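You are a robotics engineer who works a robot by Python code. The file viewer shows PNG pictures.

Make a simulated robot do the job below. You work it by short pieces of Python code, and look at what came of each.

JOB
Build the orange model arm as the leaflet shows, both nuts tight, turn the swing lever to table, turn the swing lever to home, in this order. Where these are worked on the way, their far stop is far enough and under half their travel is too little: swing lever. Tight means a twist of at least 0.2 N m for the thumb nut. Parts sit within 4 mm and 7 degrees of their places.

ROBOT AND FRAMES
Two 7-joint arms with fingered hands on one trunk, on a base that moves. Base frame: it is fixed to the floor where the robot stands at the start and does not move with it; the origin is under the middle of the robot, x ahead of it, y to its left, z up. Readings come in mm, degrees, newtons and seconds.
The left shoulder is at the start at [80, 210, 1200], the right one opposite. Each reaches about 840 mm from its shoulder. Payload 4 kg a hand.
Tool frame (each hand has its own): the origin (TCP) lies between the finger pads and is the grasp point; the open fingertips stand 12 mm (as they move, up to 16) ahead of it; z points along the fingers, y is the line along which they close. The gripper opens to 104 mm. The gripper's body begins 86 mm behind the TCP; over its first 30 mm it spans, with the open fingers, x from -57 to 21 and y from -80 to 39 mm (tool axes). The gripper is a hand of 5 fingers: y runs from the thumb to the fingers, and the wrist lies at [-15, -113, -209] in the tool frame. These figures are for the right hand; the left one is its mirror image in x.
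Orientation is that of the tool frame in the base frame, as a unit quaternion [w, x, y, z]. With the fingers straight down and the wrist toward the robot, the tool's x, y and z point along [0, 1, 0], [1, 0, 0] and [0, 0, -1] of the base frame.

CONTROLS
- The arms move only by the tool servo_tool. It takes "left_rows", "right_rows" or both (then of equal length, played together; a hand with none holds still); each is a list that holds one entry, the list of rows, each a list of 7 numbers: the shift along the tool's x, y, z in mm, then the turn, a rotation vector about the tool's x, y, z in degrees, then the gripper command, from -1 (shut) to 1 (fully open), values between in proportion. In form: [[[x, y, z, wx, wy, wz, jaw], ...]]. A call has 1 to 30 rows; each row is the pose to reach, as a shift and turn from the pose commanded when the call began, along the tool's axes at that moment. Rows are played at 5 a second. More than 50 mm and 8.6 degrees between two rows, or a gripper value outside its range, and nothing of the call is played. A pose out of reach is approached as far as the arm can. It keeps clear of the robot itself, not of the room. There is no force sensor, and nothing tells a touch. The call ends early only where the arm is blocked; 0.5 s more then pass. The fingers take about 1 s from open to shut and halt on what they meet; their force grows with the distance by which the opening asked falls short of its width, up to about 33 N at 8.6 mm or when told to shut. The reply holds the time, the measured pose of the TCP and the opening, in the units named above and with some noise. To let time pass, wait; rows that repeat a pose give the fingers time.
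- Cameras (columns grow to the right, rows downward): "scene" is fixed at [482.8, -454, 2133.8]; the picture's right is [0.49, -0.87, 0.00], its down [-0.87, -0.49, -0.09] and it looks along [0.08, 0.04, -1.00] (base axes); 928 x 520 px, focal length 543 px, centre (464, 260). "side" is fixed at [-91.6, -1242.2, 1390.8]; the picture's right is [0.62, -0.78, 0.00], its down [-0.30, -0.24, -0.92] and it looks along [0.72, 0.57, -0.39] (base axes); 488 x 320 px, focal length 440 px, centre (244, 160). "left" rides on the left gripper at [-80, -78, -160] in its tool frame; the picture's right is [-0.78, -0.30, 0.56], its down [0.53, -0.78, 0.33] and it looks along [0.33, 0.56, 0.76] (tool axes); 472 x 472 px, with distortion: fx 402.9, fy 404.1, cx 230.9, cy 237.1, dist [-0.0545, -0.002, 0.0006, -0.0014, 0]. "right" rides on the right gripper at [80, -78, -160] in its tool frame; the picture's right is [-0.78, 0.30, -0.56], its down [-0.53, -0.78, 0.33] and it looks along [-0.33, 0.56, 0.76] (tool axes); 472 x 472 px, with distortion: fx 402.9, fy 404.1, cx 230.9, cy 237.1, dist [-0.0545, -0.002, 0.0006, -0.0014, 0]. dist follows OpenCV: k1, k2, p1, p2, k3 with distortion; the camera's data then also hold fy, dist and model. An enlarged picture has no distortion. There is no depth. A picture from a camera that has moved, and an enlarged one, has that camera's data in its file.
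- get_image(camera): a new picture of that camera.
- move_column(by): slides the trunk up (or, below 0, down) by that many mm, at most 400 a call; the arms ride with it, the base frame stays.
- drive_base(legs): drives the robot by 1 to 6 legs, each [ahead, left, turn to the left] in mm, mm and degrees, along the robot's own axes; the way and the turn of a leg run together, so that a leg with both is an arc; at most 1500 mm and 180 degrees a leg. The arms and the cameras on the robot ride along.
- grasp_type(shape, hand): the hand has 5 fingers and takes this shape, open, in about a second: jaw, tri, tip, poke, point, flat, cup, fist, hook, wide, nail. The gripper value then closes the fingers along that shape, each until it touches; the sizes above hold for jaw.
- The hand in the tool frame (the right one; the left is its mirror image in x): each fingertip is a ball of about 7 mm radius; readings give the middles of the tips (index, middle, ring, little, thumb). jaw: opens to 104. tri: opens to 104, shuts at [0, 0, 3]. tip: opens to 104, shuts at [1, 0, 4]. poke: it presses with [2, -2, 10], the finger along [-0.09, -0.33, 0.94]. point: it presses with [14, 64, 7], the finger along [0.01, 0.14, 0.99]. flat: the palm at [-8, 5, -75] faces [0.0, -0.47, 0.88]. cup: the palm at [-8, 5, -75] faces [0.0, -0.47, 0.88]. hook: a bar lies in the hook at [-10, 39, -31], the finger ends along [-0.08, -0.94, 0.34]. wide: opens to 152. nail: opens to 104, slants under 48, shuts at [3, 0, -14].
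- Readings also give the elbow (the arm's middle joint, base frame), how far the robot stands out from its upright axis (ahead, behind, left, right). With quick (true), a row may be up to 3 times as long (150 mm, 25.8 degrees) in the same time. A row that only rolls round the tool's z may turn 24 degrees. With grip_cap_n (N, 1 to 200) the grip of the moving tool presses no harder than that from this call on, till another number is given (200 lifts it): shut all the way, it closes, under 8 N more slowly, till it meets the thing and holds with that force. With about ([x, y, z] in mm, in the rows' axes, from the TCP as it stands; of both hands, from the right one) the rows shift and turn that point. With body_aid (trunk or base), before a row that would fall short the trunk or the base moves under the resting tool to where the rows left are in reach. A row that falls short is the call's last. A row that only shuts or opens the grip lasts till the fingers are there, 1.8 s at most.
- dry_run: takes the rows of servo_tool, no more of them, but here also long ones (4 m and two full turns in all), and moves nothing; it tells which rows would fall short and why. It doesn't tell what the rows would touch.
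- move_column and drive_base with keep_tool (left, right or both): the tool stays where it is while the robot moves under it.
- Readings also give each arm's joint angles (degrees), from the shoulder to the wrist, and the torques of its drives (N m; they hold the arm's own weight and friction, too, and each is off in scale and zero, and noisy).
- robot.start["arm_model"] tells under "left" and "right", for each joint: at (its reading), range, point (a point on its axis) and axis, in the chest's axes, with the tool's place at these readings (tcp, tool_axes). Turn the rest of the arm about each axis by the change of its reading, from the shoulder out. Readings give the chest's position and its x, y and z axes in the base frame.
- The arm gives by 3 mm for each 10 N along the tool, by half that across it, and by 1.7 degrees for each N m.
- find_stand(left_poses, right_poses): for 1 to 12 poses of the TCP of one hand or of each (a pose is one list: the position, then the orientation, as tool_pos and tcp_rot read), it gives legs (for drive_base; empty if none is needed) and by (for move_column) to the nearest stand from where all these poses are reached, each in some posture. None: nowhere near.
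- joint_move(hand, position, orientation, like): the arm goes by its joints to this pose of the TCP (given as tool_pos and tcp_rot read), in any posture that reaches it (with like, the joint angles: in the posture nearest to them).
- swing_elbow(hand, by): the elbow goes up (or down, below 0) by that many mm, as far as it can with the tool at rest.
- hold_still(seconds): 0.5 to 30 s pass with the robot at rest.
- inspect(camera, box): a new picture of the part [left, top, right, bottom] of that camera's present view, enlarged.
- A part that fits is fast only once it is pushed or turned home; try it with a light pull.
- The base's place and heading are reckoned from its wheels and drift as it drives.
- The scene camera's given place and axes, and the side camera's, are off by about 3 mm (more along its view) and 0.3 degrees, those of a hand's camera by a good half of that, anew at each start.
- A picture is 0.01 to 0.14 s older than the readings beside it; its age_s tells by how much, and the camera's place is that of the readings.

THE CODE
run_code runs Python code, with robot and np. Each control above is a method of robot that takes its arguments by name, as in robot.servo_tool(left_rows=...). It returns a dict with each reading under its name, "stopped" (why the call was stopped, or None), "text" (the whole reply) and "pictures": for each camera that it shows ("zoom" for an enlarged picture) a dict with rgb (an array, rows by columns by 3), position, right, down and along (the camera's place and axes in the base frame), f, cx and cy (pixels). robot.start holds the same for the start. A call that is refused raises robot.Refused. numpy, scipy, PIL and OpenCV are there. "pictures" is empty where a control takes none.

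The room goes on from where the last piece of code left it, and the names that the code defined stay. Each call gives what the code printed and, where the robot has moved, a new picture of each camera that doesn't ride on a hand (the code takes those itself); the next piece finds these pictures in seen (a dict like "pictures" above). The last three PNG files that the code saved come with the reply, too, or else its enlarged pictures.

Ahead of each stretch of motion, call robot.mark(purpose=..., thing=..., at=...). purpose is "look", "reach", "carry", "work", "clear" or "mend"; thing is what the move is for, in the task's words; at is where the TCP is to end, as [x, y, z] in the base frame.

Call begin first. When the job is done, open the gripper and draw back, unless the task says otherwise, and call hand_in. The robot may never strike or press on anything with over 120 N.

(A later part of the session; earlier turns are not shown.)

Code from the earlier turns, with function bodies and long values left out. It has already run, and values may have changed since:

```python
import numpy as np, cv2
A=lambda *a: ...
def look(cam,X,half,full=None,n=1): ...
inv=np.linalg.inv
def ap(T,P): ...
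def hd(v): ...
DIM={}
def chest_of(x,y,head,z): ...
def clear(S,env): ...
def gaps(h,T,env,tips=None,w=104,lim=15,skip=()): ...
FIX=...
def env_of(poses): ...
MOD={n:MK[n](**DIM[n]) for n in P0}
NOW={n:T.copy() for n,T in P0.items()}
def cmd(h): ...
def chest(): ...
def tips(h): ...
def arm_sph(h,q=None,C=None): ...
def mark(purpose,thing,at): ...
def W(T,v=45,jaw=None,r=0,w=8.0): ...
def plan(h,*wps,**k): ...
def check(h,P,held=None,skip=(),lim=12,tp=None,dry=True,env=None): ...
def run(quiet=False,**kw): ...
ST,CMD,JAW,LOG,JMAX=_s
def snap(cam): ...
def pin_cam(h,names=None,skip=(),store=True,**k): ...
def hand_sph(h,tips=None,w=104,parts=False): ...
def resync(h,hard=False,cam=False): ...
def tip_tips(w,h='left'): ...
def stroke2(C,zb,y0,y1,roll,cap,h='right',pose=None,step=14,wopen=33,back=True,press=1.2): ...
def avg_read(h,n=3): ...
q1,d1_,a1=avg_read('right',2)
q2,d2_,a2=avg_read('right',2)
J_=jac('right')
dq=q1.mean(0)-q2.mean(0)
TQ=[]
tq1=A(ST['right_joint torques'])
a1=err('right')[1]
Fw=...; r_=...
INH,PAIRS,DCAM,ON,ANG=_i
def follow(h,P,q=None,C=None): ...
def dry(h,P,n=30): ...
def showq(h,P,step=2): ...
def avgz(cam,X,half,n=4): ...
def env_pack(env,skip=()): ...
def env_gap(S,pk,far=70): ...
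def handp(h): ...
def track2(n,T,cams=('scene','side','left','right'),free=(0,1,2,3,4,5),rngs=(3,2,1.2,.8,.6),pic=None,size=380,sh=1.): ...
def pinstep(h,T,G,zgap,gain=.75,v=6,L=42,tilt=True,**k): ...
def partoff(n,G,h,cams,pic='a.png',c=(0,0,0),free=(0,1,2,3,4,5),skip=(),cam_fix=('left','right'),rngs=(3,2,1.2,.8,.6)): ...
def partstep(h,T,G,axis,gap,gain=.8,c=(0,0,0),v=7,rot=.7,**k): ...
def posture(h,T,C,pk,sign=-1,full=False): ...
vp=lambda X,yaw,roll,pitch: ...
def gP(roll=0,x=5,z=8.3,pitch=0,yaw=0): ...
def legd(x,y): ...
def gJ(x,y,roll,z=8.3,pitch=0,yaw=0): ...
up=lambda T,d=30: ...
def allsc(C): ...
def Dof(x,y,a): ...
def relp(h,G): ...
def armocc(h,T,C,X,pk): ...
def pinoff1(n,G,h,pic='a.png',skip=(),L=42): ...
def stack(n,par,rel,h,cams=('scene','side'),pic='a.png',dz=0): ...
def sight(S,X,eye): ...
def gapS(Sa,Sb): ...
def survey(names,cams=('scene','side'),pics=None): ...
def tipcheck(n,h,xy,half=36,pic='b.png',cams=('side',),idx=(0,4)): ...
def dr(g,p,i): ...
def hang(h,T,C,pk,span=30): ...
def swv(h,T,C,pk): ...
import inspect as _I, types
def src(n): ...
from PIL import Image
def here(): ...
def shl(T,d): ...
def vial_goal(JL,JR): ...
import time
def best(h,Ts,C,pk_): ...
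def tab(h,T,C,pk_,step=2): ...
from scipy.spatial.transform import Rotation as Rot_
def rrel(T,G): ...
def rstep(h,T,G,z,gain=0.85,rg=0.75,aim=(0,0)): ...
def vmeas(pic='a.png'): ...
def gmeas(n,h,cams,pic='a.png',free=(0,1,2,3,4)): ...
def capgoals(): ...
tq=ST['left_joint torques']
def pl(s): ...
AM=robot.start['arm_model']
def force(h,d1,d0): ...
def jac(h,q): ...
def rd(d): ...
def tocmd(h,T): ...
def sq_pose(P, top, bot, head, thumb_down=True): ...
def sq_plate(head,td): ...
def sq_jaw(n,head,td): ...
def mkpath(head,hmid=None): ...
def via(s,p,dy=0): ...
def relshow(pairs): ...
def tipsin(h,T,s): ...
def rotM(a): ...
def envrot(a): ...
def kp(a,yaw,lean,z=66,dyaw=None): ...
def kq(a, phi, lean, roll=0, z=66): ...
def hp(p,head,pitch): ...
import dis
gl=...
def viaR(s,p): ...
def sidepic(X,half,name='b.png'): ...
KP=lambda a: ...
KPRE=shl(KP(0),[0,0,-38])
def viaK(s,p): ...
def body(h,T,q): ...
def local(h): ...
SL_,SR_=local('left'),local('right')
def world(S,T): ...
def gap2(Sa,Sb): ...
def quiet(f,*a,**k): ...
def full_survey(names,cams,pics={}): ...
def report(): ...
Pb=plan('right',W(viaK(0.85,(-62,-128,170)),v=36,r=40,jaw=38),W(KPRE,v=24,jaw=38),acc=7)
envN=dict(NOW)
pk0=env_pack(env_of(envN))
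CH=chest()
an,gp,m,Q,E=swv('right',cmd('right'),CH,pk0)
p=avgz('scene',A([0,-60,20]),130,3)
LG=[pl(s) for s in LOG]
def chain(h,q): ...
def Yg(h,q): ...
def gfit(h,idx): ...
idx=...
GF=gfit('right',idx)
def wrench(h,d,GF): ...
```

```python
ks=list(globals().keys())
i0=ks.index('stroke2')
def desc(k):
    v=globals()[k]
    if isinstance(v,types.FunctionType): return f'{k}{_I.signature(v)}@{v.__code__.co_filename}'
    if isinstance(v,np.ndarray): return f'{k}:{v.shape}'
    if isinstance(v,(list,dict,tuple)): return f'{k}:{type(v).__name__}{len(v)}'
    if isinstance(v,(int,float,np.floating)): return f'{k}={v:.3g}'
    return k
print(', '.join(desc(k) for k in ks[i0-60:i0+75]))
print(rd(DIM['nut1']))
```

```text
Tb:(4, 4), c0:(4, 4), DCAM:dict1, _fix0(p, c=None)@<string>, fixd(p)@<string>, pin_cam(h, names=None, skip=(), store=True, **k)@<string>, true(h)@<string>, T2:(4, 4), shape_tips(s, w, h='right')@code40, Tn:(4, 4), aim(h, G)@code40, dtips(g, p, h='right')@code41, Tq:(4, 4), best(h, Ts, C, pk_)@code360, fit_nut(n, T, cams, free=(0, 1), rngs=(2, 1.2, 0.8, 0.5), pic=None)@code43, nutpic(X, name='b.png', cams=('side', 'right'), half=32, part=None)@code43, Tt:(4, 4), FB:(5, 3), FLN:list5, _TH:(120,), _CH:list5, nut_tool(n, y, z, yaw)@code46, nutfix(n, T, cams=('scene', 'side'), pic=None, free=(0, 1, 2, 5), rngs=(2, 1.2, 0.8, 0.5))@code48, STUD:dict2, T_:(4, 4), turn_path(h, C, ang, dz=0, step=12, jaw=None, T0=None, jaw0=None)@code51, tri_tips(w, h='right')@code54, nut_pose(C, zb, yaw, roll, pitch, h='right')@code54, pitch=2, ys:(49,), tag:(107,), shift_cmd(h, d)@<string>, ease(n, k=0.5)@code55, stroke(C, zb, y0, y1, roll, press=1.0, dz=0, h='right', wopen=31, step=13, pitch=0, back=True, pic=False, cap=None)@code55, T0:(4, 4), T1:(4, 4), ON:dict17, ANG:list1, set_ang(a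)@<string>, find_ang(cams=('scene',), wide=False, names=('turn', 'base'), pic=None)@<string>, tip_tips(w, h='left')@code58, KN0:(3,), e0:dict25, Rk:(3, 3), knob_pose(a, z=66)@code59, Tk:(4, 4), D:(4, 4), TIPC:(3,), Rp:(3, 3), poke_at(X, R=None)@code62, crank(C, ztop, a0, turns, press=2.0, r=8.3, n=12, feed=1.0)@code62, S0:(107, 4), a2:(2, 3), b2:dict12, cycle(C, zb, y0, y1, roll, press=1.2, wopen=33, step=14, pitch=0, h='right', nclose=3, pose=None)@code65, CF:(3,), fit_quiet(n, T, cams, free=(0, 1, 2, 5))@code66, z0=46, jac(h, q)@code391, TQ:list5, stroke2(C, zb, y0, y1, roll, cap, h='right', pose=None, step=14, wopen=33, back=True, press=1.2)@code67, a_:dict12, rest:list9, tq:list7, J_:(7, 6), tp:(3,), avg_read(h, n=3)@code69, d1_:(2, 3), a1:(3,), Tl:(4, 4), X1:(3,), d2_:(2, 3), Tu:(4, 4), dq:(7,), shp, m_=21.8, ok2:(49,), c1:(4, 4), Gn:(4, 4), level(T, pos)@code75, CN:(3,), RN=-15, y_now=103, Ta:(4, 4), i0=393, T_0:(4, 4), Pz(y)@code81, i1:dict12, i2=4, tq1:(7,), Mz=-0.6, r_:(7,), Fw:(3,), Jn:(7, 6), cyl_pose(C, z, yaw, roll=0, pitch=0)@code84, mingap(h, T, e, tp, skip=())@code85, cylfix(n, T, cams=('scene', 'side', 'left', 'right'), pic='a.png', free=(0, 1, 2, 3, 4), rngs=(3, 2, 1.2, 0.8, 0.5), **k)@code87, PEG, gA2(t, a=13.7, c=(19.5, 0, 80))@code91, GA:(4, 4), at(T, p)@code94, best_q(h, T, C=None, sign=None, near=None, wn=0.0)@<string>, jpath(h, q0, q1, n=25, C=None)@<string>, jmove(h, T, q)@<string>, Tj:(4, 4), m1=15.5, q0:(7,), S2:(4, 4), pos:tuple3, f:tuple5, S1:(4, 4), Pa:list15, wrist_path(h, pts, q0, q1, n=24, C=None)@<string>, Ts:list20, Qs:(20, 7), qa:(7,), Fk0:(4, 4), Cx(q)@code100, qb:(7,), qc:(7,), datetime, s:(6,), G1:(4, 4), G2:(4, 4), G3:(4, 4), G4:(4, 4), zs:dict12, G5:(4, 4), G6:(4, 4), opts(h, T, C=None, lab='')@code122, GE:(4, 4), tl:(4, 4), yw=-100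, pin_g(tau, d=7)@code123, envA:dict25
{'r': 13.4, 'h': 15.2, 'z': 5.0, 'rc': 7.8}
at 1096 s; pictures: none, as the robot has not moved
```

```python
print(TQ if len(str(TQ))<900 else str(TQ)[:900]); print(tq1,r_,Fw)
def wrench2(h,d,GF,sxy,refres=0):
    q=d[h+'_joint angles']; Y=Yg(h,q); r=A(d[h+'_joint torques'])-A([np.r_[Y[j,3*j:],1]@GF[j][0] for j in range(7)])-refres
    P,Ax,t,Rs=chain(h,q); J=np.c_[np.cross(Ax,t-P),Ax]; sd=A([s for b,s in GF])
    Wm=J/sd[:,None]; pri=np.diag([1/30.]*3+[1/sxy,1/sxy,1/3.])**2
    Cv=np.linalg.inv(Wm.T@Wm+pri); x=Cv@Wm.T@(r/sd)
    return x,np.sqrt(np.diag(Cv)),r,float((((r-J@x)/sd)**2).sum())
for i in list(range(51,63))+list(range(91,110)):
    d=LG[i]; o=[]
    for sxy in (0.02,0.15,0.6):
        x,s,r,c2=wrench2('right',d,GF,sxy); o.append('%.2f+-%.2f(c%.0f)'%(x[5],s[5],c2))
    print(i,d['right_gripper_width'],'q7',d['right_joint angles'][6],np.round(r,2),*o)
```

```text
[(array([-0.92,  5.59,  2.5 ,  3.94, -0.12, -0.04,  0.17]), array([[ 0.25,  0.22,  0.  ,  0.  ,  0.  , -1.  ],
       [ 0.35,  0.26, -0.03,  0.6 , -0.8 ,  0.  ],
       [ 0.01,  0.4 ,  0.22,  0.54,  0.4 , -0.74],
       [-0.26, -0.18,  0.34,  0.2 ,  0.79,  0.58],
       [-0.06, -0.18, -0.01, -0.94,  0.32, -0.11],
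       [-0.2 ,  0.05,  0.12,  0.31,  0.95,  0.09],
       [-0.02, -0.04, -0.  , -0.58,  0.27, -0.77]]), array([-0.26,  0.5 ,  0.09]), array([[  9. ,  14. ,   4.3],
       [ -9.2,  14.8,   4.4],
       [ -2.3, -18.6,   2.5]])), (array([-0.14,  6.64,  5.11,  4.58, -0.7 ,  0.81,  0.12]), array([[ 0.25,  0.22,  0.  ,  0.  ,  0.  , -1.  ],
       [ 0.35,  0.26, -0.03,  0.6 , -0.8 ,  0.  ],
       [ 0.01,  0.4 ,  0.22,  0.53,  0.4 , -0.75],
       [-0.25, -0.18,  0.34,  0.21,  0.79,  0.57],
       [-0.06, -0.18, -0.01, -0.94,  0.33, -0.1 ],
       [-0.2 ,  0.06,  0.12,  0.32,  0.94,  
[-1.5   5.98  5.16  6.24  0.25  1.37  0.47] [-0.75  2.32  1.98 -1.36 -0.38  1.92 -0.44] [-4.2   8.09 -3.12]
51 32.4 q7 -96.2 [ 0.18 -0.32 -0.21  0.3  -0.02  0.06  0.04] -0.05+-0.06(c2) -0.06+-0.09(c2) -0.21+-0.21(c1)
52 32.3 q7 -96.3 [ 0.56 -0.66 -0.46 -0.23 -0.31  0.12  0.03] -0.07+-0.06(c1) -0.08+-0.09(c1) -0.20+-0.21(c0)
53 18.0 q7 12.7 [ 0.76 -1.12 -1.72 -0.52 -0.04 -0.58 -0.11] 0.04+-0.06(c5) 0.05+-0.12(c3) 0.07+-0.25(c0)
54 33.3 q7 -97.5 [ 0.16  0.47 -0.17  0.12 -0.07  0.07 -0.  ] 0.00+-0.06(c1) 0.01+-0.09(c1) -0.06+-0.21(c1)
55 18.1 q7 14.1 [-0.04 -1.47 -1.74 -0.22 -0.05 -0.83 -0.01] -0.04+-0.06(c2) -0.06+-0.12(c1) -0.18+-0.27(c1)
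56 33.8 q7 -97.5 [ 0.16 -1.55 -0.33 -0.58 -0.24 -0.12 -0.03] 0.02+-0.06(c5) 0.00+-0.09(c3) 0.10+-0.21(c2)
57 17.7 q7 18.5 [ 1.97  0.84 -1.37 -2.49 -0.28 -0.73 -0.02] -0.22+-0.06(c1) -0.20+-0.12(c1) -0.09+-0.30(c0)
58 34.5 q7 -97.6 [ 0.01 -0.34 -0.42  0.17 -0.29  0.07  0.06] -0.06+-0.06(c3) -0.03+-0.09(c2) -0.10+-0.21(c0)
59 20.5 q7 20.8 [ 1.48 -0.2  -2.29 -1.97 -0.34 -1.3   0.04] -0.26+-0.06(c4) -0.30+-0.12(c3) -0.57+-0.31(c0)
60 32.7 q7 -97.2 [ 0.   -0.36 -0.33 -0.35 -0.32  0.25 -0.01] -0.03+-0.06(c1) -0.01+-0.09(c0) 0.04+-0.21(c0)
61 16.3 q7 -62.7 [ 0.54  1.54  0.4  -2.22 -0.75  1.47  0.02] -0.28+-0.06(c5) -0.26+-0.10(c3) -0.16+-0.22(c1)
62 34.7 q7 -62.2 [ 0.14 -0.31 -1.19 -0.06 -0.33 -0.56  0.01] 0.03+-0.06(c2) 0.03+-0.10(c1) 0.02+-0.22(c0)
91 34.7 q7 -106.5 [-0.62 -0.31  0.25 -0.2   0.13 -0.08  0.01] 0.01+-0.06(c5) 0.08+-0.10(c4) 0.36+-0.19(c1)
92 33.3 q7 -106.6 [-0.04 -0.13 -0.06 -0.05 -0.   -0.03  0.03] -0.02+-0.06(c0) -0.02+-0.10(c0) 0.01+-0.19(c0)
93 18.6 q7 -15.6 [-0.03 -0.15 -1.79 -1.39  0.02 -0.87  0.02] 0.03+-0.06(c5) -0.06+-0.11(c3) -0.33+-0.20(c0)
94 34.5 q7 -106.2 [-0.52  0.75  0.13  0.14  0.04 -0.07  0.04] -0.00+-0.06(c5) 0.03+-0.10(c4) 0.16+-0.19(c2)
95 20.6 q7 -16.6 [ 0.75  0.95  0.85 -0.76 -0.57 -0.02 -0.03] -0.08+-0.06(c1) -0.11+-0.11(c1) -0.21+-0.19(c0)
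96 31.6 q7 -107.1 [ 0.12 -0.03 -0.08  0.17 -0.07 -0.02  0.01] 0.00+-0.06(c1) -0.02+-0.10(c1) -0.11+-0.19(c0)
97 18.0 q7 -15.2 [ 1.48  1.88  1.96 -1.23 -1.06 -0.47 -0.04] -0.17+-0.06(c5) -0.25+-0.11(c3) -0.45+-0.19(c0)
98 33.5 q7 -106.6 [-0.03 -0.05 -0.25  0.33 -0.07  0.05  0.03] -0.02+-0.06(c2) -0.06+-0.10(c2) -0.21+-0.19(c0)
99 16.6 q7 -15.7 [ 2.37  2.68  3.73 -2.42 -2.28  0.08 -0.31] -0.07+-0.06(c14) -0.23+-0.11(c9) -0.66+-0.19(c1)
100 31.6 q7 -106.5 [ 0.2  -0.05 -0.09  0.01 -0.08  0.05  0.04] -0.05+-0.06(c1) -0.07+-0.10(c0) -0.16+-0.19(c0)
101 17.3 q7 -16.5 [ 0.83  1.07  2.37 -0.87 -1.15  0.42 -0.05] -0.16+-0.06(c4) -0.24+-0.11(c3) -0.43+-0.19(c0)
102 32.4 q7 -106.4 [-0.69 -0.21 -0.07 -0.47 -0.03 -0.03  0.04] -0.03+-0.06(c6) 0.04+-0.10(c4) 0.32+-0.19(c0)
103 17.2 q7 -106.6 [ 0.33  0.99  0.78 -0.54 -0.2   0.26 -0.04] -0.00+-0.06(c0) 0.02+-0.10(c0) 0.09+-0.19(c0)
104 16.3 q7 -93.8 [-0.28  0.53  1.7  -0.26  0.14  0.7  -0.05] -0.06+-0.06(c4) -0.00+-0.10(c3) 0.23+-0.19(c0)
105 15.0 q7 -78.5 [0.27 1.06 2.17 0.79 0.13 1.06 0.05] -0.18+-0.06(c2) -0.22+-0.10(c2) -0.36+-0.19(c1)
106 14.9 q7 -57.4 [ 0.04 -0.75  1.1   1.06  0.09  0.62  0.16] -0.20+-0.06(c4) -0.26+-0.11(c3) -0.47+-0.21(c1)
107 14.8 q7 -35.1 [-1.17 -0.75  0.48  0.96  0.38  0.7   0.21] -0.21+-0.06(c3) -0.18+-0.11(c2) -0.07+-0.22(c2)
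108 14.8 q7 -23.2 [-0.6  -0.6   0.54  1.25  0.31  0.54  0.32] -0.33+-0.06(c1) -0.33+-0.11(c1) -0.34+-0.20(c1)
109 33.7 q7 -9.5 [-0.05 -0.32 -0.28 -0.03 -0.08 -0.07  0.  ] 0.00+-0.06(c1) -0.04+-0.11(c1) -0.16+-0.19(c0)
at 1096 s; pictures: none, as the robot has not moved
```

```python
def nq(n,yh,lean,az,tw=0,z=56.5):
    # yh: heading of tool y; lean about the pinch axis, hand leaning toward azimuth side az; tw: clockwise twist about the nut's axis
    c=A([NOW[n][0,3],NOW[n][1,3],z]); y=A([np.cos(np.radians(yh)),np.sin(np.radians(yh)),0]); nn=A([-y[1],y[0],0])
    if nn@A([np.cos(np.radians(az)),np.sin(np.radians(az)),0])>0: nn=-nn
    zt=nn*np.sin(np.radians(lean))+A([0,0,-1.])*np.cos(np.radians(lean))
    R=Rot_.from_euler('z',-tw,degrees=True).as_matrix()@np.c_[np.cross(y,zt),y,zt]
    T=np.eye(4); T[:3,:3]=R; T[:3,3]=c-R[:,2]*3.3+R[:,1]*0.5; return T
E0=env_of(NOW); pk0=env_pack(E0)
def ngap(h,n,T,w):
    g=gaps(h,T,E0,tips=tip_tips(w,h),w=w,lim=25,skip=(n,)); g={k:v for k,v in g.items() if not(k in('base','turn') and v[1]=='tip' and False)}
    return g
t0=time.time(); res=[]
for n,hs in (('nut2',('right',)),('nut1',('left','right'))):
  for h in hs:
    for yh in range(0,360,20):
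      for lean in (12,25,40,55):
        for az in (yh+90,yh-90):
            gs=[ngap(h,n,nq(n,yh,lean,az,tw),w) for tw,w in ((0,37),(22,24),(45,37))]
            gm=min([v[0] for g in gs for k,v in g.items() if not (k in('base','turn') and v[1]=='tip')]+[25]); gt=min([v[0] for g in gs for k,v in g.items() if (k in('base','turn') and v[1]=='tip')]+[25])
            if gm>6 and gt>1.5: res.append((n,h,yh,lean,az%360,round(gm),round(gt,1)))
print(time.time()-t0,len(res))
CAND=res
for r in res:
    n,h,yh,lean,az=r[:5]; o=[]
    for z in (1460,1250):
        C_=chest_of(*here(),z)
        o.append(max(min((posture(h,nq(n,yh,lean,az,tw),C_,pk0,sign=sg_) or -99) for tw in (0,45)) for sg_ in (-1,1)))
    print(r,np.round(o).astype(int))
```

```text
Traceback (most recent call last):
  File "code441", line 18, in <module>
    gs=[ngap(h,n,nq(n,yh,lean,az,tw),w) for tw,w in ((0,37),(22,24),(45,37))]
        ~~~~^^^^^^^^^^^^^^^^^^^^^^^^^^^
  File "code441", line 10, in ngap
    g=gaps(h,T,E0,tips=tip_tips(w,h),w=w,lim=25,skip=(n,)); g={k:v for k,v in g.items() if not(k in('base','turn') and v[1]=='tip' and False)}
TypeError: chain() takes 2 positional arguments but 3 were given
at 1096 s; pictures: none, as the robot has not moved
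```

```python
chain2=chain
mine2={'chain','quiet','FREE','full_survey','report','Yg','gfit','GF','wrench','wrench2','idx','nq','ngap','local','world','gap2','body','sidepic','viaK','viaR','KP','KPRE','MID','desc','ks','CH','GY','HY','YC0','LP2','CAND','PKY','gl','mine'}
for nme,f in list(globals().items()):
    if isinstance(f,types.FunctionType) and not (f.__code__.co_filename.startswith('code') and int(f.__code__.co_filename[4:])>=346):
        u=gl(f.__code__)&mine2
        if u: print(nme,f.__code__.co_filename,u)
import gc
olds=[o for o in gc.get_objects() if isinstance(o,types.FunctionType) and o.__name__=='chain']
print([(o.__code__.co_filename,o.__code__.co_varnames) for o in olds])
```

```text
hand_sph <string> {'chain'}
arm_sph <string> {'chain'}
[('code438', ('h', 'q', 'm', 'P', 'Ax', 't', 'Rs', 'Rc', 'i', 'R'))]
at 1096 s; pictures: none, as the robot has not moved
```

```python
def brief(f):
    out=[]
    for i in dis.get_instructions(f):
        if i.opname.startswith(('LOAD','STORE')) or i.opname in('CALL','CALL_KW','BINARY_OP','BUILD_LIST','BUILD_TUPLE','LIST_APPEND','RETURN_VALUE','BINARY_SUBSCR','FOR_ITER','UNPACK_SEQUENCE','LIST_EXTEND'):
            out.append(f'{i.opname.replace("LOAD_","L").replace("STORE_","S").replace("GLOBAL","G").replace("CONST","C").replace("FAST","F").replace("BINARY_","B")}:{i.argrepr or (i.arg if i.arg is not None else "")}')
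    return ' '.join(out)
print(brief(arm_sph)); print(); s=brief(hand_sph); print(len(s)); print(s[:5200])
```

```text
LG:fk + NULL LF_LF:h, q LG:ST LF:h LC:'_joint angles' BOP:+ BSUBSCR: LF:q LC:True CALL:3 UNPACK_SEQUENCE:3 SF_SF:T, P SF_LF:Z, C LG:chest + NULL CALL:0 LF:C SF:C LG:A + NULL LG:chain + NULL LG:ap + NULL LF_LF:C, P LC:1 BSUBSCR: CALL:2 LG:ap + NULL LF_LF:C, P LC:3 BSUBSCR: CALL:2 LG:ap + NULL LF_LF:C, P LC:5 BSUBSCR: CALL:2 BUILD_LIST:3 BUILD_LIST:0 LC:(62, 52, 40) LIST_EXTEND:1 LC:6 CALL:3 CALL:1 RETURN_VALUE:

2652
LG:A + NULL LG:SG LF:h BSUBSCR: LC:1 LC:1 CALL:3 SF_LF:m, tips LG:jaw_tips + NULL LF:w CALL:1 LG:A + NULL LF:tips CALL:1 LF:m BOP:* SF:tips BUILD_LIST:0 SF:S BUILD_LIST:0 SF:tag LG:range + NULL LC:5 CALL:1 FOR_ITER:to L10 SF:i LF_LF:tips, i BSUBSCR: LG:FB LF:i BSUBSCR: BOP:- SF:v LG:np LATTR:linalg LATTR:norm + NULL|self LF:v CALL:1 SF_LF:L, v LF:L BOP:/= SF:v LG:unit + NULL LG:np LATTR:cross + NULL|self LF:v LC:(1, 0, 0) CALL:2 CALL:1 LF:i LC:4 LC:1 LC:-1 BOP:* SF:n LG:np LATTR:abs + NULL|self LG:np LATTR:hypot LG:_CH LF:i BSUBSCR: LF:L BOP:- CALL:1 LATTR:argmin + NULL|self CALL:0 SF:k LG:np LATTR:arctan2 + NULL|self LG:_CH LF:i BSUBSCR: LC:1 LF:k BUILD_TUPLE:2 BSUBSCR: LG:_CH LF:i BSUBSCR: LC:0 LF:k BUILD_TUPLE:2 BSUBSCR: CALL:2 SF:a LG:FB LF:i BSUBSCR: LG:FLN LF:i BSUBSCR: LC:0 BSUBSCR: LF:v LG:np LATTR:cos + NULL|self LF:a CALL:1 BOP:* LF:n LG:np LATTR:sin + NULL|self LF:a CALL:1 BOP:* BOP:+ BOP:* BOP:+ SF_LF:p1, a LG:_TH LF:k BSUBSCR: BOP:- SF_LF:b, p1 LG:FLN LF:i BSUBSCR: LC:1 BSUBSCR: LF:v LG:np LATTR:cos + NULL|self LF:b CALL:1 BOP:* LF:n LG:np LATTR:sin + NULL|self LF:b CALL:1 BOP:* BOP:+ BOP:* BOP:+ SF:p2 LG:chain + NULL LG:FB LF:i BSUBSCR: LF_LF:p1, p2 LF_LF:tips, i BSUBSCR: BUILD_LIST:4 LF:i LC:4 BUILD_LIST:0 LC:(9.5, 9.3, 8.5, 7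) LIST_EXTEND:1 BUILD_LIST:0 LC:(15, 11.8, 9.5, 7.5) LIST_EXTEND:1 LC:4 CALL:3 SF:c LF:S LF:c BOP:+= SF_LF:S, tag LF:i LC:4 LC:'f%d' LF:i BOP:% LC:'th' BUILD_LIST:1 LG:len + NULL LF:c CALL:1 LC:2 BOP:- BOP:* LC:'tip' BUILD_LIST:1 LC:2 BOP:* BOP:+ BOP:+= SF:tag LC:(-42, -28, -12, 5) FOR_ITER:to L12 SF:x LG:chain + NULL LF:x LC:24 LC:-78 BUILD_TUPLE:3 LF:x LC:-15 LC:-98 BUILD_TUPLE:3 LF:x LC:0.8 BOP:* LC:3 BOP:- LC:-50 LC:-115 BUILD_TUPLE:3 BUILD_LIST:3 BUILD_LIST:0 LC:(14, 16, 22) LIST_EXTEND:1 CALL:2 SF:c LF:S LF:c BOP:+= SF_LF:S, tag LC:'palm' BUILD_LIST:1 LG:len + NULL LF:c CALL:1 BOP:* BOP:+= SF:tag LG:chain + NULL LC:(-15, -58, -133) LC:(-15, -88, -175) BUILD_LIST:2 LC:37 LC:37 BUILD_LIST:2 CALL:2 LG:chain + NULL LC:(-33, -113.5, -209) LC:(3, -113.5, -209) BUILD_LIST:2 LC:38 LC:38 BUILD_LIST:2 LC:2 CALL:3 BOP:+ SF:c LF:S LF:c BOP:+= SF_LF:S, tag LC:'wrist' BUILD_LIST:1 LG:len + NULL LF:c CALL:1 BOP:* BOP:+= SF:tag LG:chain + NULL LC:(20, -72, -160) LC:(70, -83, -168) BUILD_LIST:2 LC:6 LC:6 BUILD_LIST:2 LC:5 CALL:3 LC:(84, -85, -169, 20) BUILD_LIST:1 BOP:+ SF:c LF:S LF:c BOP:+= SF_LF:S, tag LC:'cam' BUILD_LIST:1 LG:len + NULL LF:c CALL:1 BOP:* BOP:+= SF:tag LG:A + NULL LF:S CALL:1 SF_LF:S, S LC:None LC:None LC:None LC:3 BUILD_TUPLE:2 BSUBSCR: LF:m BOP:*= SSUBSCR: LF:parts LF:S LG:np LATTR:array + NULL|self LF:tag CALL:1 BUILD_TUPLE:2 RETURN_VALUE: LF:S RETURN_VALUE:
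at 1096 s; pictures: none, as the robot has not moved
```

```python
def chain(pts,rs,n=3):
    out=[]
    for i in range(len(pts)-1):
        a_,b_=np.array(pts[i],float),np.array(pts[i+1],float)
        for k in range(n):
            t=k/n; out.append(tuple(a_+(b_-a_)*t)+(rs[i]+(rs[i+1]-rs[i])*t,))
    out.append(tuple(np.array(pts[-1],float))+(rs[-1],)); return out
def Yg(h,q):
    P,Ax,t,Rs=chain2(h,q); Y=np.zeros((7,21))
    for j in range(7):
        for k in range(j,7): Y[j,3*k:3*k+3]=np.cross([0,0,1.],Ax[j])@Rs[k]
    return Y
def wrench2(h,d,GF,sxy,refres=0):
    q=d[h+'_joint angles']; Y=Yg(h,q); r=A(d[h+'_joint torques'])-A([np.r_[Y[j,3*j:],1]@GF[j][0] for j in range(7)])-refres
    P,Ax,t,Rs=chain2(h,q); J=np.c_[np.cross(Ax,t-P),Ax]; sd=A([s for b,s in GF])
    Wm=J/sd[:,None]; pri=np.diag([1/30.]*3+[1/sxy,1/sxy,1/3.])**2
    Cv=np.linalg.inv(Wm.T@Wm+pri); x=Cv@Wm.T@(r/sd)
    return x,np.sqrt(np.diag(Cv)),r,float((((r-J@x)/sd)**2).sum())
chk=local('left'); print(chk.shape,np.abs(chk-SL_).max())
t0=time.time(); res=[]
for n,hs in (('nut2',('right',)),('nut1',('left','right'))):
  for h in hs:
    for yh in range(0,360,20):
      for lean in (12,25,40,55):
        for az in (yh+90,yh-90):
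            gm=25; gt=25
            for tw,w in ((0,37),(45,37),(22,24)):
                g=ngap(h,n,nq(n,yh,lean,az,tw),w)
                gm=min([gm]+[v[0] for k,v in g.items() if not (k in('base','turn') and v[1]=='tip')]); gt=min([gt]+[v[0] for k,v in g.items() if (k in('base','turn') and v[1]=='tip')])
                if gm<=5: break
            if gm>5 and gt>1.0: res.append((n,h,yh,lean,az%360,round(gm),round(gt,1)))
print(time.time()-t0,len(res))
CAND=res
for r in res:
    n,h,yh,lean,az=r[:5]; o=[]
    for z in (1460,1250):
        C_=chest_of(*here(),z)
        o.append(max(min((posture(h,nq(n,yh,lean,az,tw),C_,pk0,sign=sg_) or -99) for tw in (0,45)) for sg_ in (-1,1)))
    print(r,np.round(o).astype(int))
```

```text
(107, 4) 1.1368683772161603e-13
3.3545382022857666 13
('nut2', 'right', 40, 12, 310, 7, 3.2) [-99 -99]
('nut2', 'right', 40, 25, 310, 7, 3.2) [-99 -99]
('nut1', 'left', 0, 25, 90, 19, 2.8) [-99 -99]
('nut1', 'left', 20, 25, 110, 25, 2.8) [-99 -99]
('nut1', 'left', 40, 25, 130, 14, 2.9) [-99  -9]
('nut1', 'left', 40, 40, 130, 21, 2.8) [-99 -99]
('nut1', 'left', 60, 40, 150, 16, 2.8) [-99 -99]
('nut1', 'left', 60, 55, 150, 10, 2.8) [-99 -99]
('nut1', 'left', 240, 25, 150, 10, 2.8) [-99 -30]
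('nut1', 'right', 0, 25, 90, 11, 2.8) [-99 -99]
('nut1', 'right', 20, 25, 110, 18, 2.8) [-99 -99]
('nut1', 'right', 40, 25, 130, 16, 2.9) [-99 -99]
('nut1', 'right', 60, 40, 150, 17, 2.8) [-99 -99]
at 1096 s; pictures: none, as the robot has not moved
```

```python
np.set_printoptions(linewidth=170)
for e in TQ: print(np.round(e[0],2),np.round(e[2],2),np.round(e[3],1).tolist())
print('tq',tq,'a1',a1,'dq',dq,'d1_',d1_,'d2_',d2_); print(np.round(J_,3))
print(brief(avg_read)[:700]); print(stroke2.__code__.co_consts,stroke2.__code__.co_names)
for i in list(range(55,63))+list(range(101,109)):
    d=LG[i]; print(i,d['t'],d['right_gripper_width'],[d['right_fingertips'][k] for k in (0,1,4)],np.round(d['right_tcp_rot'],3))
```

```text
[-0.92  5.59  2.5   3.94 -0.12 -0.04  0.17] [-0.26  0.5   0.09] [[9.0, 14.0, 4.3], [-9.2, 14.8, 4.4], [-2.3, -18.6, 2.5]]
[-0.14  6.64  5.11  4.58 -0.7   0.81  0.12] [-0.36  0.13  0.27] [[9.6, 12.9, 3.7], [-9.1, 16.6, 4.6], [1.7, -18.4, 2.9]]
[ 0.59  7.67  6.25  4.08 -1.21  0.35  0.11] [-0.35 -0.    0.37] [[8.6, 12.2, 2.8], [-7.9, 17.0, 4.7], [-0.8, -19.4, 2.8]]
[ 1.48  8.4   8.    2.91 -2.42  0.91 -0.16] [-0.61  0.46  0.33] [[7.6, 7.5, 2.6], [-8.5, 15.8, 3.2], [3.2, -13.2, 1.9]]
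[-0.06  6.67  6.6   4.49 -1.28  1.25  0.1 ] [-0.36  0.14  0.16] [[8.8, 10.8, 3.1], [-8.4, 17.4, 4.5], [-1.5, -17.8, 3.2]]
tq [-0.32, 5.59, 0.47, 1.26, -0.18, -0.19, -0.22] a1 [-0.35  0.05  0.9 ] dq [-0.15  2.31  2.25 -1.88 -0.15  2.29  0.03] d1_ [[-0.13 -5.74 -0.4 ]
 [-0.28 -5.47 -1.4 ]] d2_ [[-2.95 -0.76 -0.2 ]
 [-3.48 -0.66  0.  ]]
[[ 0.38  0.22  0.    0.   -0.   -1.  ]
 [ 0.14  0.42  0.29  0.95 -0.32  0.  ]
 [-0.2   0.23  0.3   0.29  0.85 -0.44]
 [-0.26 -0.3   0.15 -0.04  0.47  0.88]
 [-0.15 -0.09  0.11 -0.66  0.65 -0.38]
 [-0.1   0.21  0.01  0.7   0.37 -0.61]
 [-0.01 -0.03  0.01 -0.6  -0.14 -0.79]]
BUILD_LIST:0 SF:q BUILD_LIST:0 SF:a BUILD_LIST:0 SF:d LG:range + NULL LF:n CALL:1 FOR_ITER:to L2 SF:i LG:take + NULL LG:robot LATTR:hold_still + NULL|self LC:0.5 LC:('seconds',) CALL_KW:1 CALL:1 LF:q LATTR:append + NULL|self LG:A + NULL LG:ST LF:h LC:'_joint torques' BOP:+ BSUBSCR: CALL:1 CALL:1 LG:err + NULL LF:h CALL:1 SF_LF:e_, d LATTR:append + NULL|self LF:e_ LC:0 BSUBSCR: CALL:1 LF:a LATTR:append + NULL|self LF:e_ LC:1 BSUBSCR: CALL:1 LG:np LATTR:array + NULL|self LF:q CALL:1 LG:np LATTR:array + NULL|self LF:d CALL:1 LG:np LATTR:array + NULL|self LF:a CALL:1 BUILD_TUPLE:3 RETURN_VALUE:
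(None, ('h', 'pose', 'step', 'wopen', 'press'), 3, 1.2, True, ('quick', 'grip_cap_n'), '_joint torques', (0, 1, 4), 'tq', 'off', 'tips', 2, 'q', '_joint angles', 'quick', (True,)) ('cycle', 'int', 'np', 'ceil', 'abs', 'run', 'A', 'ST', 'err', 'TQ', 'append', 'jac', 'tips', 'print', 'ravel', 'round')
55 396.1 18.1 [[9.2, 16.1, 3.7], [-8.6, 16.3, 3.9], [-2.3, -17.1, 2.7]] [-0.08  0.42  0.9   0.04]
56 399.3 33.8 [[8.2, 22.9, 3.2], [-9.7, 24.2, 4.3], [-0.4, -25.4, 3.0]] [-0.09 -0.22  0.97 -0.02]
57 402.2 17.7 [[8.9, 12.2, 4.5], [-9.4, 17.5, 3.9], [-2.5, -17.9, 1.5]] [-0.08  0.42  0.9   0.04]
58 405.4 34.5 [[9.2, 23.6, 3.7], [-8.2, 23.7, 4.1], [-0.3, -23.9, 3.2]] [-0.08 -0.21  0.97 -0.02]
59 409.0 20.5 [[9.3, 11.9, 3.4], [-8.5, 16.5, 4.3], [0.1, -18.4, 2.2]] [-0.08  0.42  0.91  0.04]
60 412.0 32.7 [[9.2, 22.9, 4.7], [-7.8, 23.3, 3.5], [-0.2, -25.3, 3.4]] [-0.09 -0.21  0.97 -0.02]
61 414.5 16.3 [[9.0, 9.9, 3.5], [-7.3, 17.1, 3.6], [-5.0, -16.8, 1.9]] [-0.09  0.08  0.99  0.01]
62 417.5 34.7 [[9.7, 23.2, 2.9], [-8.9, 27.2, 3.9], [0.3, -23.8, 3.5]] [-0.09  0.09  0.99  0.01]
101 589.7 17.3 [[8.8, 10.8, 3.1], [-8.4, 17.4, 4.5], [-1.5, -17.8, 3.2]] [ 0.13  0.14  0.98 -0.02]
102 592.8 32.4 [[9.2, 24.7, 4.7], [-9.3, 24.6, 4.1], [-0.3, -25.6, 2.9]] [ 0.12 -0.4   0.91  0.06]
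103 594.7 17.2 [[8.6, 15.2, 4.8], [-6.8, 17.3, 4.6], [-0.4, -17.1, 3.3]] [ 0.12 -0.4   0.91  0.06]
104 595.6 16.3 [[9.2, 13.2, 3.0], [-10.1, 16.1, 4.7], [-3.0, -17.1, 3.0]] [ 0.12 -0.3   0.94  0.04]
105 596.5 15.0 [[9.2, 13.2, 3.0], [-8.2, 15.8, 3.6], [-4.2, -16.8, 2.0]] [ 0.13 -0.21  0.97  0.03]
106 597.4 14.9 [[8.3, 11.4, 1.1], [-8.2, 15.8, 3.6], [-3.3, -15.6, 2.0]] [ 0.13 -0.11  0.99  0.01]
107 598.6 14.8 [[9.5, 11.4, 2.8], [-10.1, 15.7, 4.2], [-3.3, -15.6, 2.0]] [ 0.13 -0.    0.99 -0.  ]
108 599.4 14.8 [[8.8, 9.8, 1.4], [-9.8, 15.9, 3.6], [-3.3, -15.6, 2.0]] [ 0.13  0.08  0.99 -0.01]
at 1096 s; pictures: none, as the robot has not moved
```

```python
print('a1',a1,'a2',a2)
sd=A([s for b,s in GF])/np.sqrt(2)*np.sqrt(2)
for sxy in (0.02,0.15,0.6,3):
    Wm=J_/sd[:,None]; pri=np.diag([1/30.]*3+[1/sxy,1/sxy,1/3.])**2
    Cv=np.linalg.inv(Wm.T@Wm+pri); x=Cv@Wm.T@(dq/sd); print(sxy,np.round(x,2),'sdMz %.2f'%np.sqrt(Cv[5,5]),'chi %.1f'%(((dq-J_@x)/sd)**2).sum())
def Rq(d): w,x,y,z=d['right_tcp_rot']; return Rot_.from_quat([x,y,z,w])
print('turn of hand on release, far nut',np.round(np.degrees((Rq(LG[62])*Rq(LG[61]).inv()).as_rotvec()),2), A(LG[62]['right_tool_pos'])-A(LG[61]['right_tool_pos']))
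for i,j in ((55,57),(55,59),(93,97),(93,99),(93,101),(53,55),(93,95)): print(i,j,np.round(np.degrees((Rq(LG[j])*Rq(LG[i]).inv()).as_rotvec()),2))
print(LG[61]['right_joint angles'],LG[62]['right_joint angles'])
```

```text
a1 [-0.35  0.05  0.9 ] a2 [[-0.04  0.26 -0.12]
 [-0.04  0.26 -0.12]]
0.02 [-4.67  7.71 -2.13 -0.   -0.   -0.32] sdMz 0.06 chi 3.0
0.15 [-4.92  7.96 -2.07 -0.04 -0.09 -0.28] sdMz 0.10 chi 2.0
0.6 [-5.74  9.14 -2.24 -0.29 -0.29 -0.11] sdMz 0.22 chi 0.3
3 [-6.09  9.82 -2.47 -0.45 -0.34 -0.01] sdMz 0.27 chi 0.1
turn of hand on release, far nut [ 0.03 -0.11 -0.82] [ 4.6  1.1 -1.8]
55 57 [-0.03  0.12  0.52]
55 59 [-0.12 -0.36  0.54]
93 97 [-0.48  0.18  0.28]
93 99 [0.02 0.36 0.24]
93 101 [-0.34  0.16  0.07]
53 55 [ 0.37 -0.05  0.08]
93 95 [-0.35  0.16  0.18]
[13.0, 63.7, -100.8, 58.5, 112.8, -53.2, -62.7] [12.9, 63.7, -100.7, 58.2, 112.8, -52.8, -62.2]
at 1096 s; pictures: none, as the robot has not moved
```

```python
check('right',Pb,lim=30,tp=lambda w:tip_tips(38,'right'))
mark('reach','swing lever',KP(0))
run(right=Pb)
DCAM.clear()
pin_cam('right',store=False,pic='a.png')
KC=ap(NOW['turn'],A([DIM['turn']['kx'],DIM['turn']['ky'],64.])); print(KC)
print('knob in tool',np.round(ap(inv(handp('right')),KC),2),tips('right')[[0,4]])
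Image.fromarray(snap('right')['rgb']).resize((800,800)).save('b.png')
```

```text
right 12 rows; margin 20 end q [-52.  39. -49.  42. -18. -62.  46.] gaps {'turn/tip': (26.4, 11)}
  dry: every row is in reach
right t 1099.0 at [ -60.71 -105.68   98.78] off [-0.34  2.06 -1.86] [-0.01 -0.05  0.36] w 35.5 q [ -48.   60. -112.   41.   30.  -59.   70.]
right sees ['turn', 'base', 'foot', 'nut2', 'blue2', 'motor'] n 1129 med 0.16 in 0.82 delta [-0.71  0.66 -0.97 -0.27  0.04 -0.04] sd [0.13 0.33 0.33 0.2  0.17 0.16]
  used [-0.72  0.52 -0.75 -0.07  0.01  0.04] hand shift [-0.65  0.52 -0.63]
[-52.11 -90.12  64.  ]
knob in tool [ 1.18 -3.31 41.13] [[  0.1  25.    3.6]
 [  0.3 -26.1   2.6]]
at 1099 s; pictures: scene, side, a.png, b.png
```

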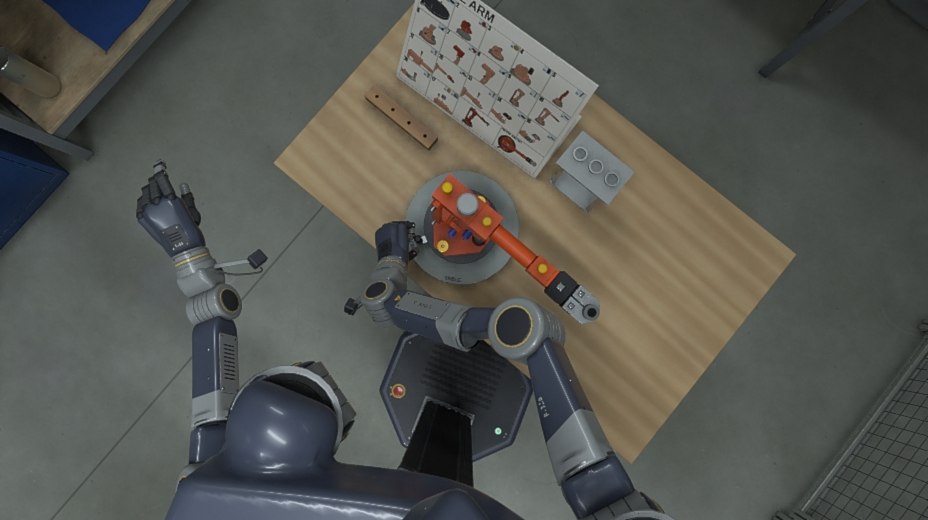

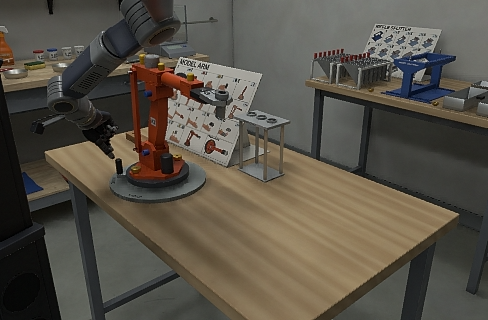

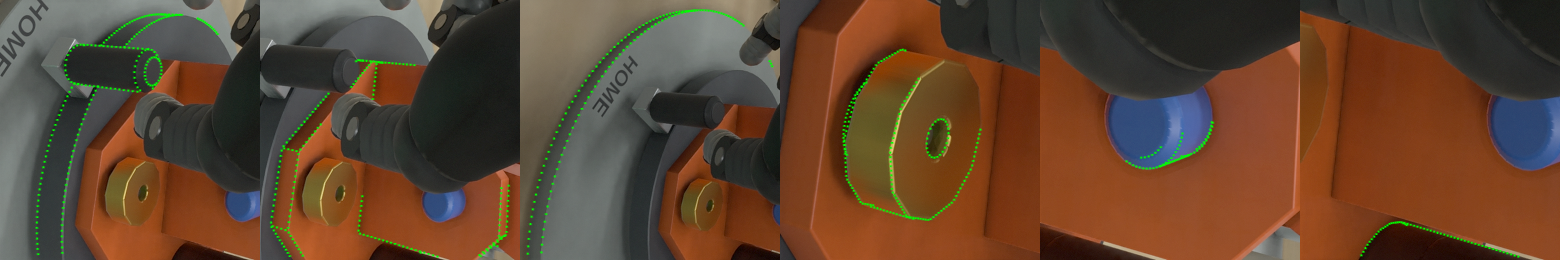

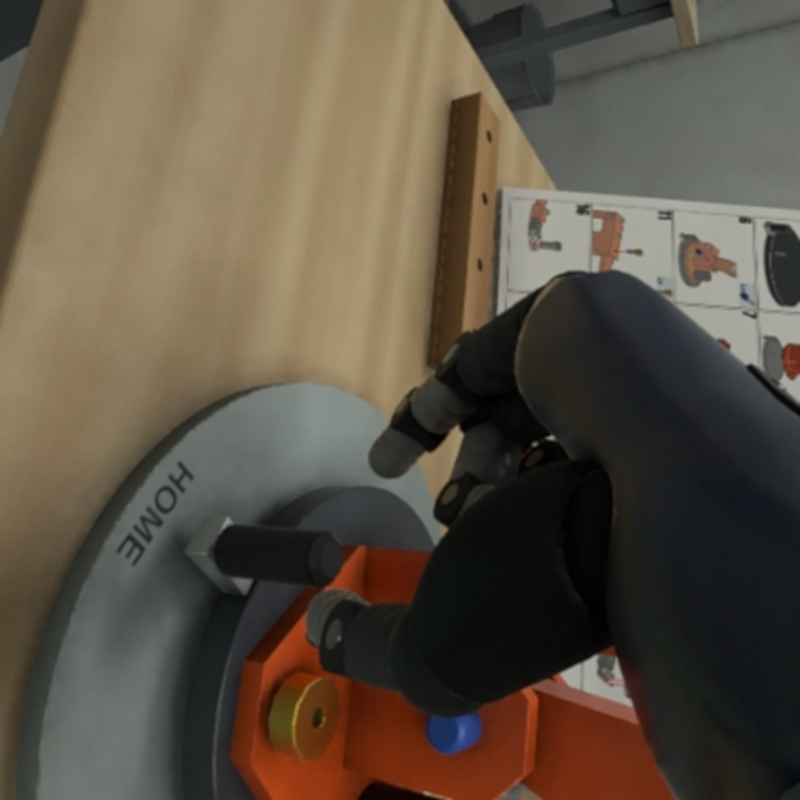

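```python
TK=tocmd('right',KP(0))
PR=plan('right',W(TK,v=12,jaw=32),acc=4)
check('right',PR,lim=18,tp=lambda w:tip_tips(w,'right'))
mark('reach','swing lever',TK)
run(right=PR)
pin_cam('right',store=False)
print('knob in tool',np.round(ap(inv(handp('right')),KC),2),tips('right')[[0,4]])
q=look('right',KC,30); Image.fromarray((255*(q['rgb']/255.)**0.7).astype(np.uint8)).resize((600,600)).save('a.png')
sidepic(KC,45)
```

```text
right 7 rows; margin 32 end q [-53.  38. -48.  34. -21. -56.  50.] gaps {'turn/tip': (4.8, 6), 'base/tip': (16.8, 6)}
  dry: every row is in reach
right t 1100.5 at [-52.46 -93.33  66.18] off [-1.46  0.34 -0.69] [ 0.39 -0.12  0.26] w 31.4 q [ -49.   56. -112.   34.   28.  -55.   72.]
right sees ['turn', 'foot', 'base', 'blue2', 'nut2', 'motor'] n 846 med 0.15 in 0.86 delta [-0.19  1.73 -0.9  -0.47 -0.02 -0.02] sd [0.14 0.37 0.58 0.37 0.22 0.17]
  used [-0.25  1.34 -0.12  0.01 -0.04  0.03] hand shift [-0.21  1.31 -0.18]
knob in tool [-0.    0.08  4.88] [[  0.9  23.4   4.2]
 [ -0.7 -24.9   3.4]]
at 1101 s; pictures: scene, side, a.png, b.png
```

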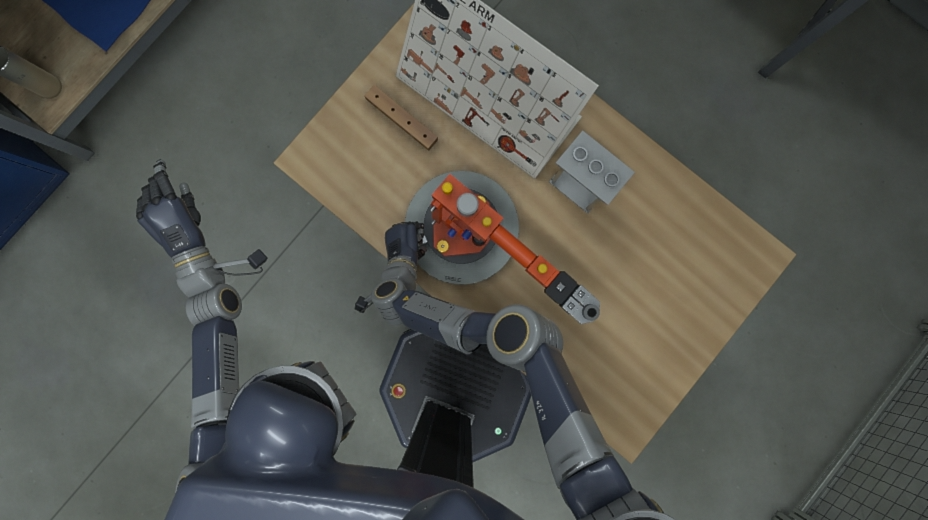

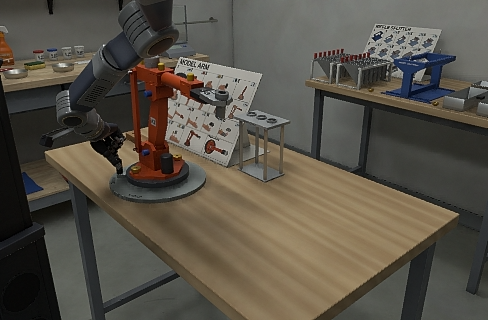

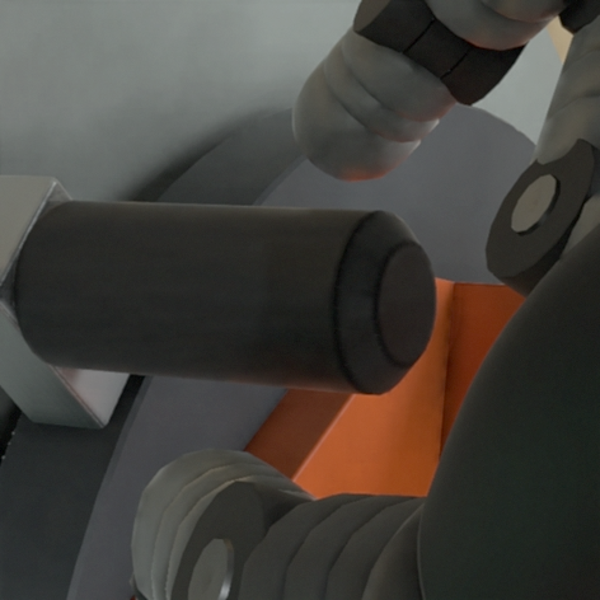

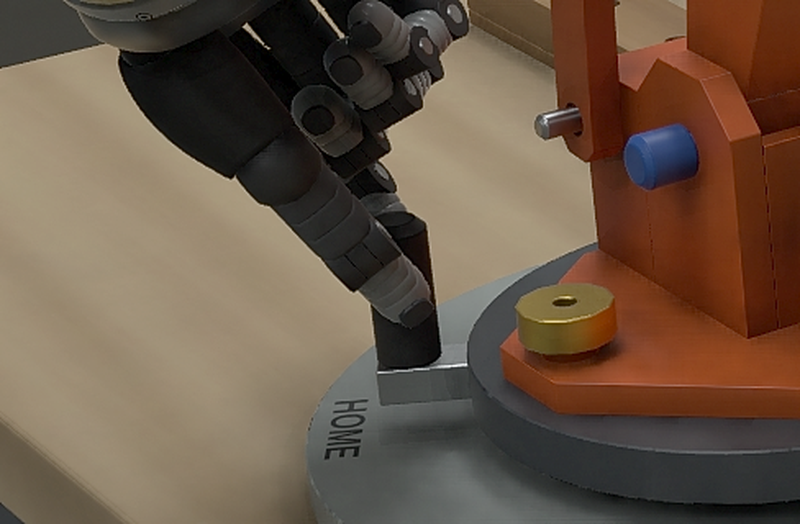

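```python
TK=shl(cmd('right'),[0,0.7,1.0])
K0=shl(handp('right'),[0,0.7,1.0]); DK=TK@inv(K0)
def KS(a): return DK@rotM(a)@K0
def arc(a0,a1,n): return [a0+(a1-a0)*(0.5-0.5*np.cos(np.pi*(k+1)/n)) for k in range(n)]
As=arc(0,58,20); PS=[(KS(a),0.) for a in As]
FRs=follow('right',PS)
MOVE=[n for n in NOW if n!='foot']
for k in range(0,20,3):
    a=As[k]; Ea=envrot(a); pka=env_pack(Ea)
    g=gaps('right',rotM(a)@K0,Ea,tips=tip_tips(18,'right'),w=18,lim=30,skip=('turn',))
    an,gp,m,Q,E=swv('right',rotM(a)@K0,chest(),pka)
    print(round(a),np.round(FRs[k][0]).astype(int),g,'arm min gap',int(min(gp[i] for i in range(len(an)) if an[i]>=0)))
print(dry('right',PS))
print(list(FIX.keys()))
for a in (30,45,60,66):
    o={}
    for n in ('vial','jawL','wrist','tube','grip'):
        X=ap(rotM(a)@NOW[n],A(MOD[n].samples()[0] if isinstance(MOD[n].samples(),tuple) else MOD[n].samples()))
        S_=np.c_[X,np.zeros(len(X))]
        for k in ('leaf','stab'):
            d_=clear(S_,*FIX[k]) if False else None
    break
```

```text
0 [-47  49 -89  35   9 -56  63] {'base': (20.0, 'tip'), 'nut2': (27.5, 'tip'), 'link': (26.4, 'f3')} arm min gap 43
6 [-43  39 -70  42 -11 -55  52] {'base': (20.0, 'tip'), 'nut2': (27.5, 'tip'), 'link': (26.4, 'f3')} arm min gap 50
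16 [-30  38 -85  53  -9 -52  48] {'base': (20.0, 'tip'), 'nut2': (27.5, 'tip'), 'link': (26.4, 'f3')} arm min gap 65
29 [ -15   41 -102   64   -8  -44   44] {'base': (20.0, 'tip'), 'nut2': (27.5, 'tip'), 'link': (26.4, 'f3')} arm min gap 110
42 [  -3   45 -115   70   -7  -33   38] {'base': (20.0, 'tip'), 'nut2': (27.5, 'tip'), 'link': (26.4, 'f3')} arm min gap 120
52 [   3   49 -122   73   -6  -22   34] {'base': (20.0, 'tip'), 'nut2': (27.5, 'tip'), 'link': (26.4, 'f3')} arm min gap 120
58 [   4   52 -125   73   -7  -17   35] {'base': (20.0, 'tip'), 'nut2': (27.5, 'tip'), 'link': (26.4, 'f3')} arm min gap 120
every row is in reach
['table', 'leaf', 'stab', 'rack']
Traceback (most recent call last):
  File "code449", line 18, in <module>
    X=ap(rotM(a)@NOW[n],A(MOD[n].samples()[0] if isinstance(MOD[n].samples(),tuple) else MOD[n].samples()))
                                                            ~~~~~~~~~~~~~~^^
TypeError: Part.samples() missing 1 required positional argument: 'eye'
at 1101 s; pictures: scene, side
```

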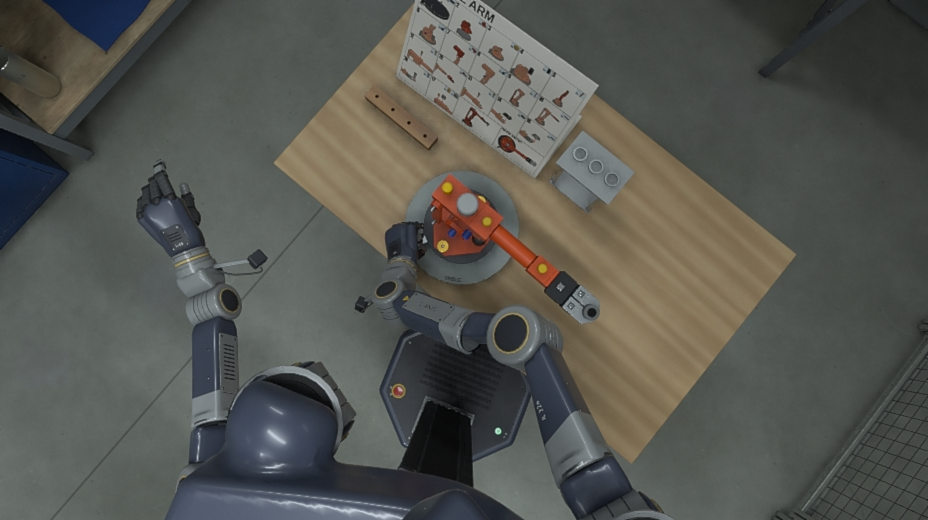

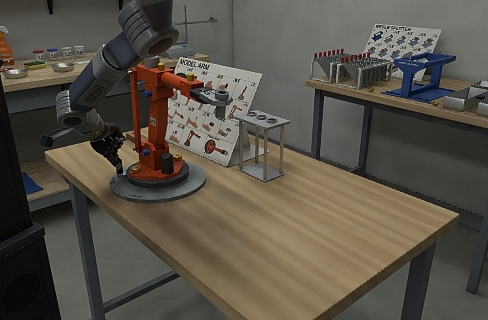

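```python
pkf=env_pack(dict(FIX))
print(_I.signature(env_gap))
pts=[];rr=[]
for X,r_ in ((ap(NOW['vial'],A([0,0,5.])),12),(ap(NOW['vial'],A([0,0,50.])),16),(ap(NOW['jawL'],A([30,0,6.])),24),(ap(NOW['grip'],A([0,0,7.])),32),(ap(NOW['wrist'],A([0,0,17.])),30),(NOW['tube'][:3,3],18)):
    pts.append(X); rr.append(r_)
for a in (30,45,55,60,66):
    S_=np.c_[ap(rotM(a),A(pts)),rr]
    try: print(a,np.round(env_gap(S_,pkf)))
    except Exception as e: print('err',e); break
for k in ('stab','leaf'):
    p_,T_k=FIX[k]; V=np.vstack([ap(T_k,A(v)) if isinstance(v,np.ndarray) else ap(T_k,A(v[0])) for v in p_.solids]) if False else None
    print(k,np.round(T_k[:3,3]))
```

```text
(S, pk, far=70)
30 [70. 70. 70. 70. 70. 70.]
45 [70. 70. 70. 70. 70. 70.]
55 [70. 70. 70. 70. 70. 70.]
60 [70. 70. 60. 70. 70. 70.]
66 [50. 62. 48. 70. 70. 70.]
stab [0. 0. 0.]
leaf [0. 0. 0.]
at 1101 s; pictures: none, as the robot has not moved
```

```python
NOW0={k:v.copy() for k,v in NOW.items()}
mark('work','swing lever',KS(60))
run(right=[(TK,22.),(TK,0.),(TK,0.)],grip_cap_n=12)
ref=dict(ST); print(tips('right')[[0,4]])
assert abs(tips('right')[0,1]-tips('right')[4,1])>22
run(right=PS)
DCAM.clear()
def turn_to(a):
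    for k in MOVE: NOW[k]=rotM(a)@NOW0[k]
def read_ang(a,pic='a.png'):
    turn_to(a)
    B,_=quiet(track2,'base',NOW['base'],cams=('scene','side'),free=(5,),pic=pic,rngs=(5,3,2,1.2,0.8,0.6))
    a1=hd(B)[0]-hd(NOW0['base'])[0]; turn_to(a1)
    Wt,_=quiet(track2,'wrist',NOW['wrist'],cams=('scene','side'),free=(0,1,2,5))
    a2=np.degrees(np.arctan2(Wt[1,3],Wt[0,3])-np.arctan2(NOW0['wrist'][1,3],NOW0['wrist'][0,3]))
    print('angle by base %.2f by wrist %.2f'%(a1,a2)); return a1
aN=read_ang(58)
x,s,r,c2=wrench2('right',ST,GF,0.05); print('F',np.round(x[:3],1),tips('right')[[0,4]])
p=avgz('scene',A([60,60,100]),260,2); Image.fromarray(p['rgb'].astype(np.uint8)).save('b.png')
```

```text
right t 1102.0 at [-51.98 -89.89  67.28] off [-0.54  3.07  1.29] [0.42 0.13 0.21] w 11.1 q [ -49.   56. -112.   34.   28.  -54.   72.]
[[  2.5  13.    5.4]
 [ -0.1 -13.9   2.5]]
right t 1106.3 at [ 51.78 -92.62  65.9 ] off [0.48 3.31 0.  ] [0.13 0.02 0.25] w 9.8 q [  -3.   59. -134.   73.  -24.  -19.   64.]
angle by base 59.60 by wrist 59.38
F [-4.  -3.   0.2] [[  1.2  12.4   4.9]
 [ -0.1 -14.5   3.5]]
at 1106 s; pictures: scene, side, a.png, b.png
```

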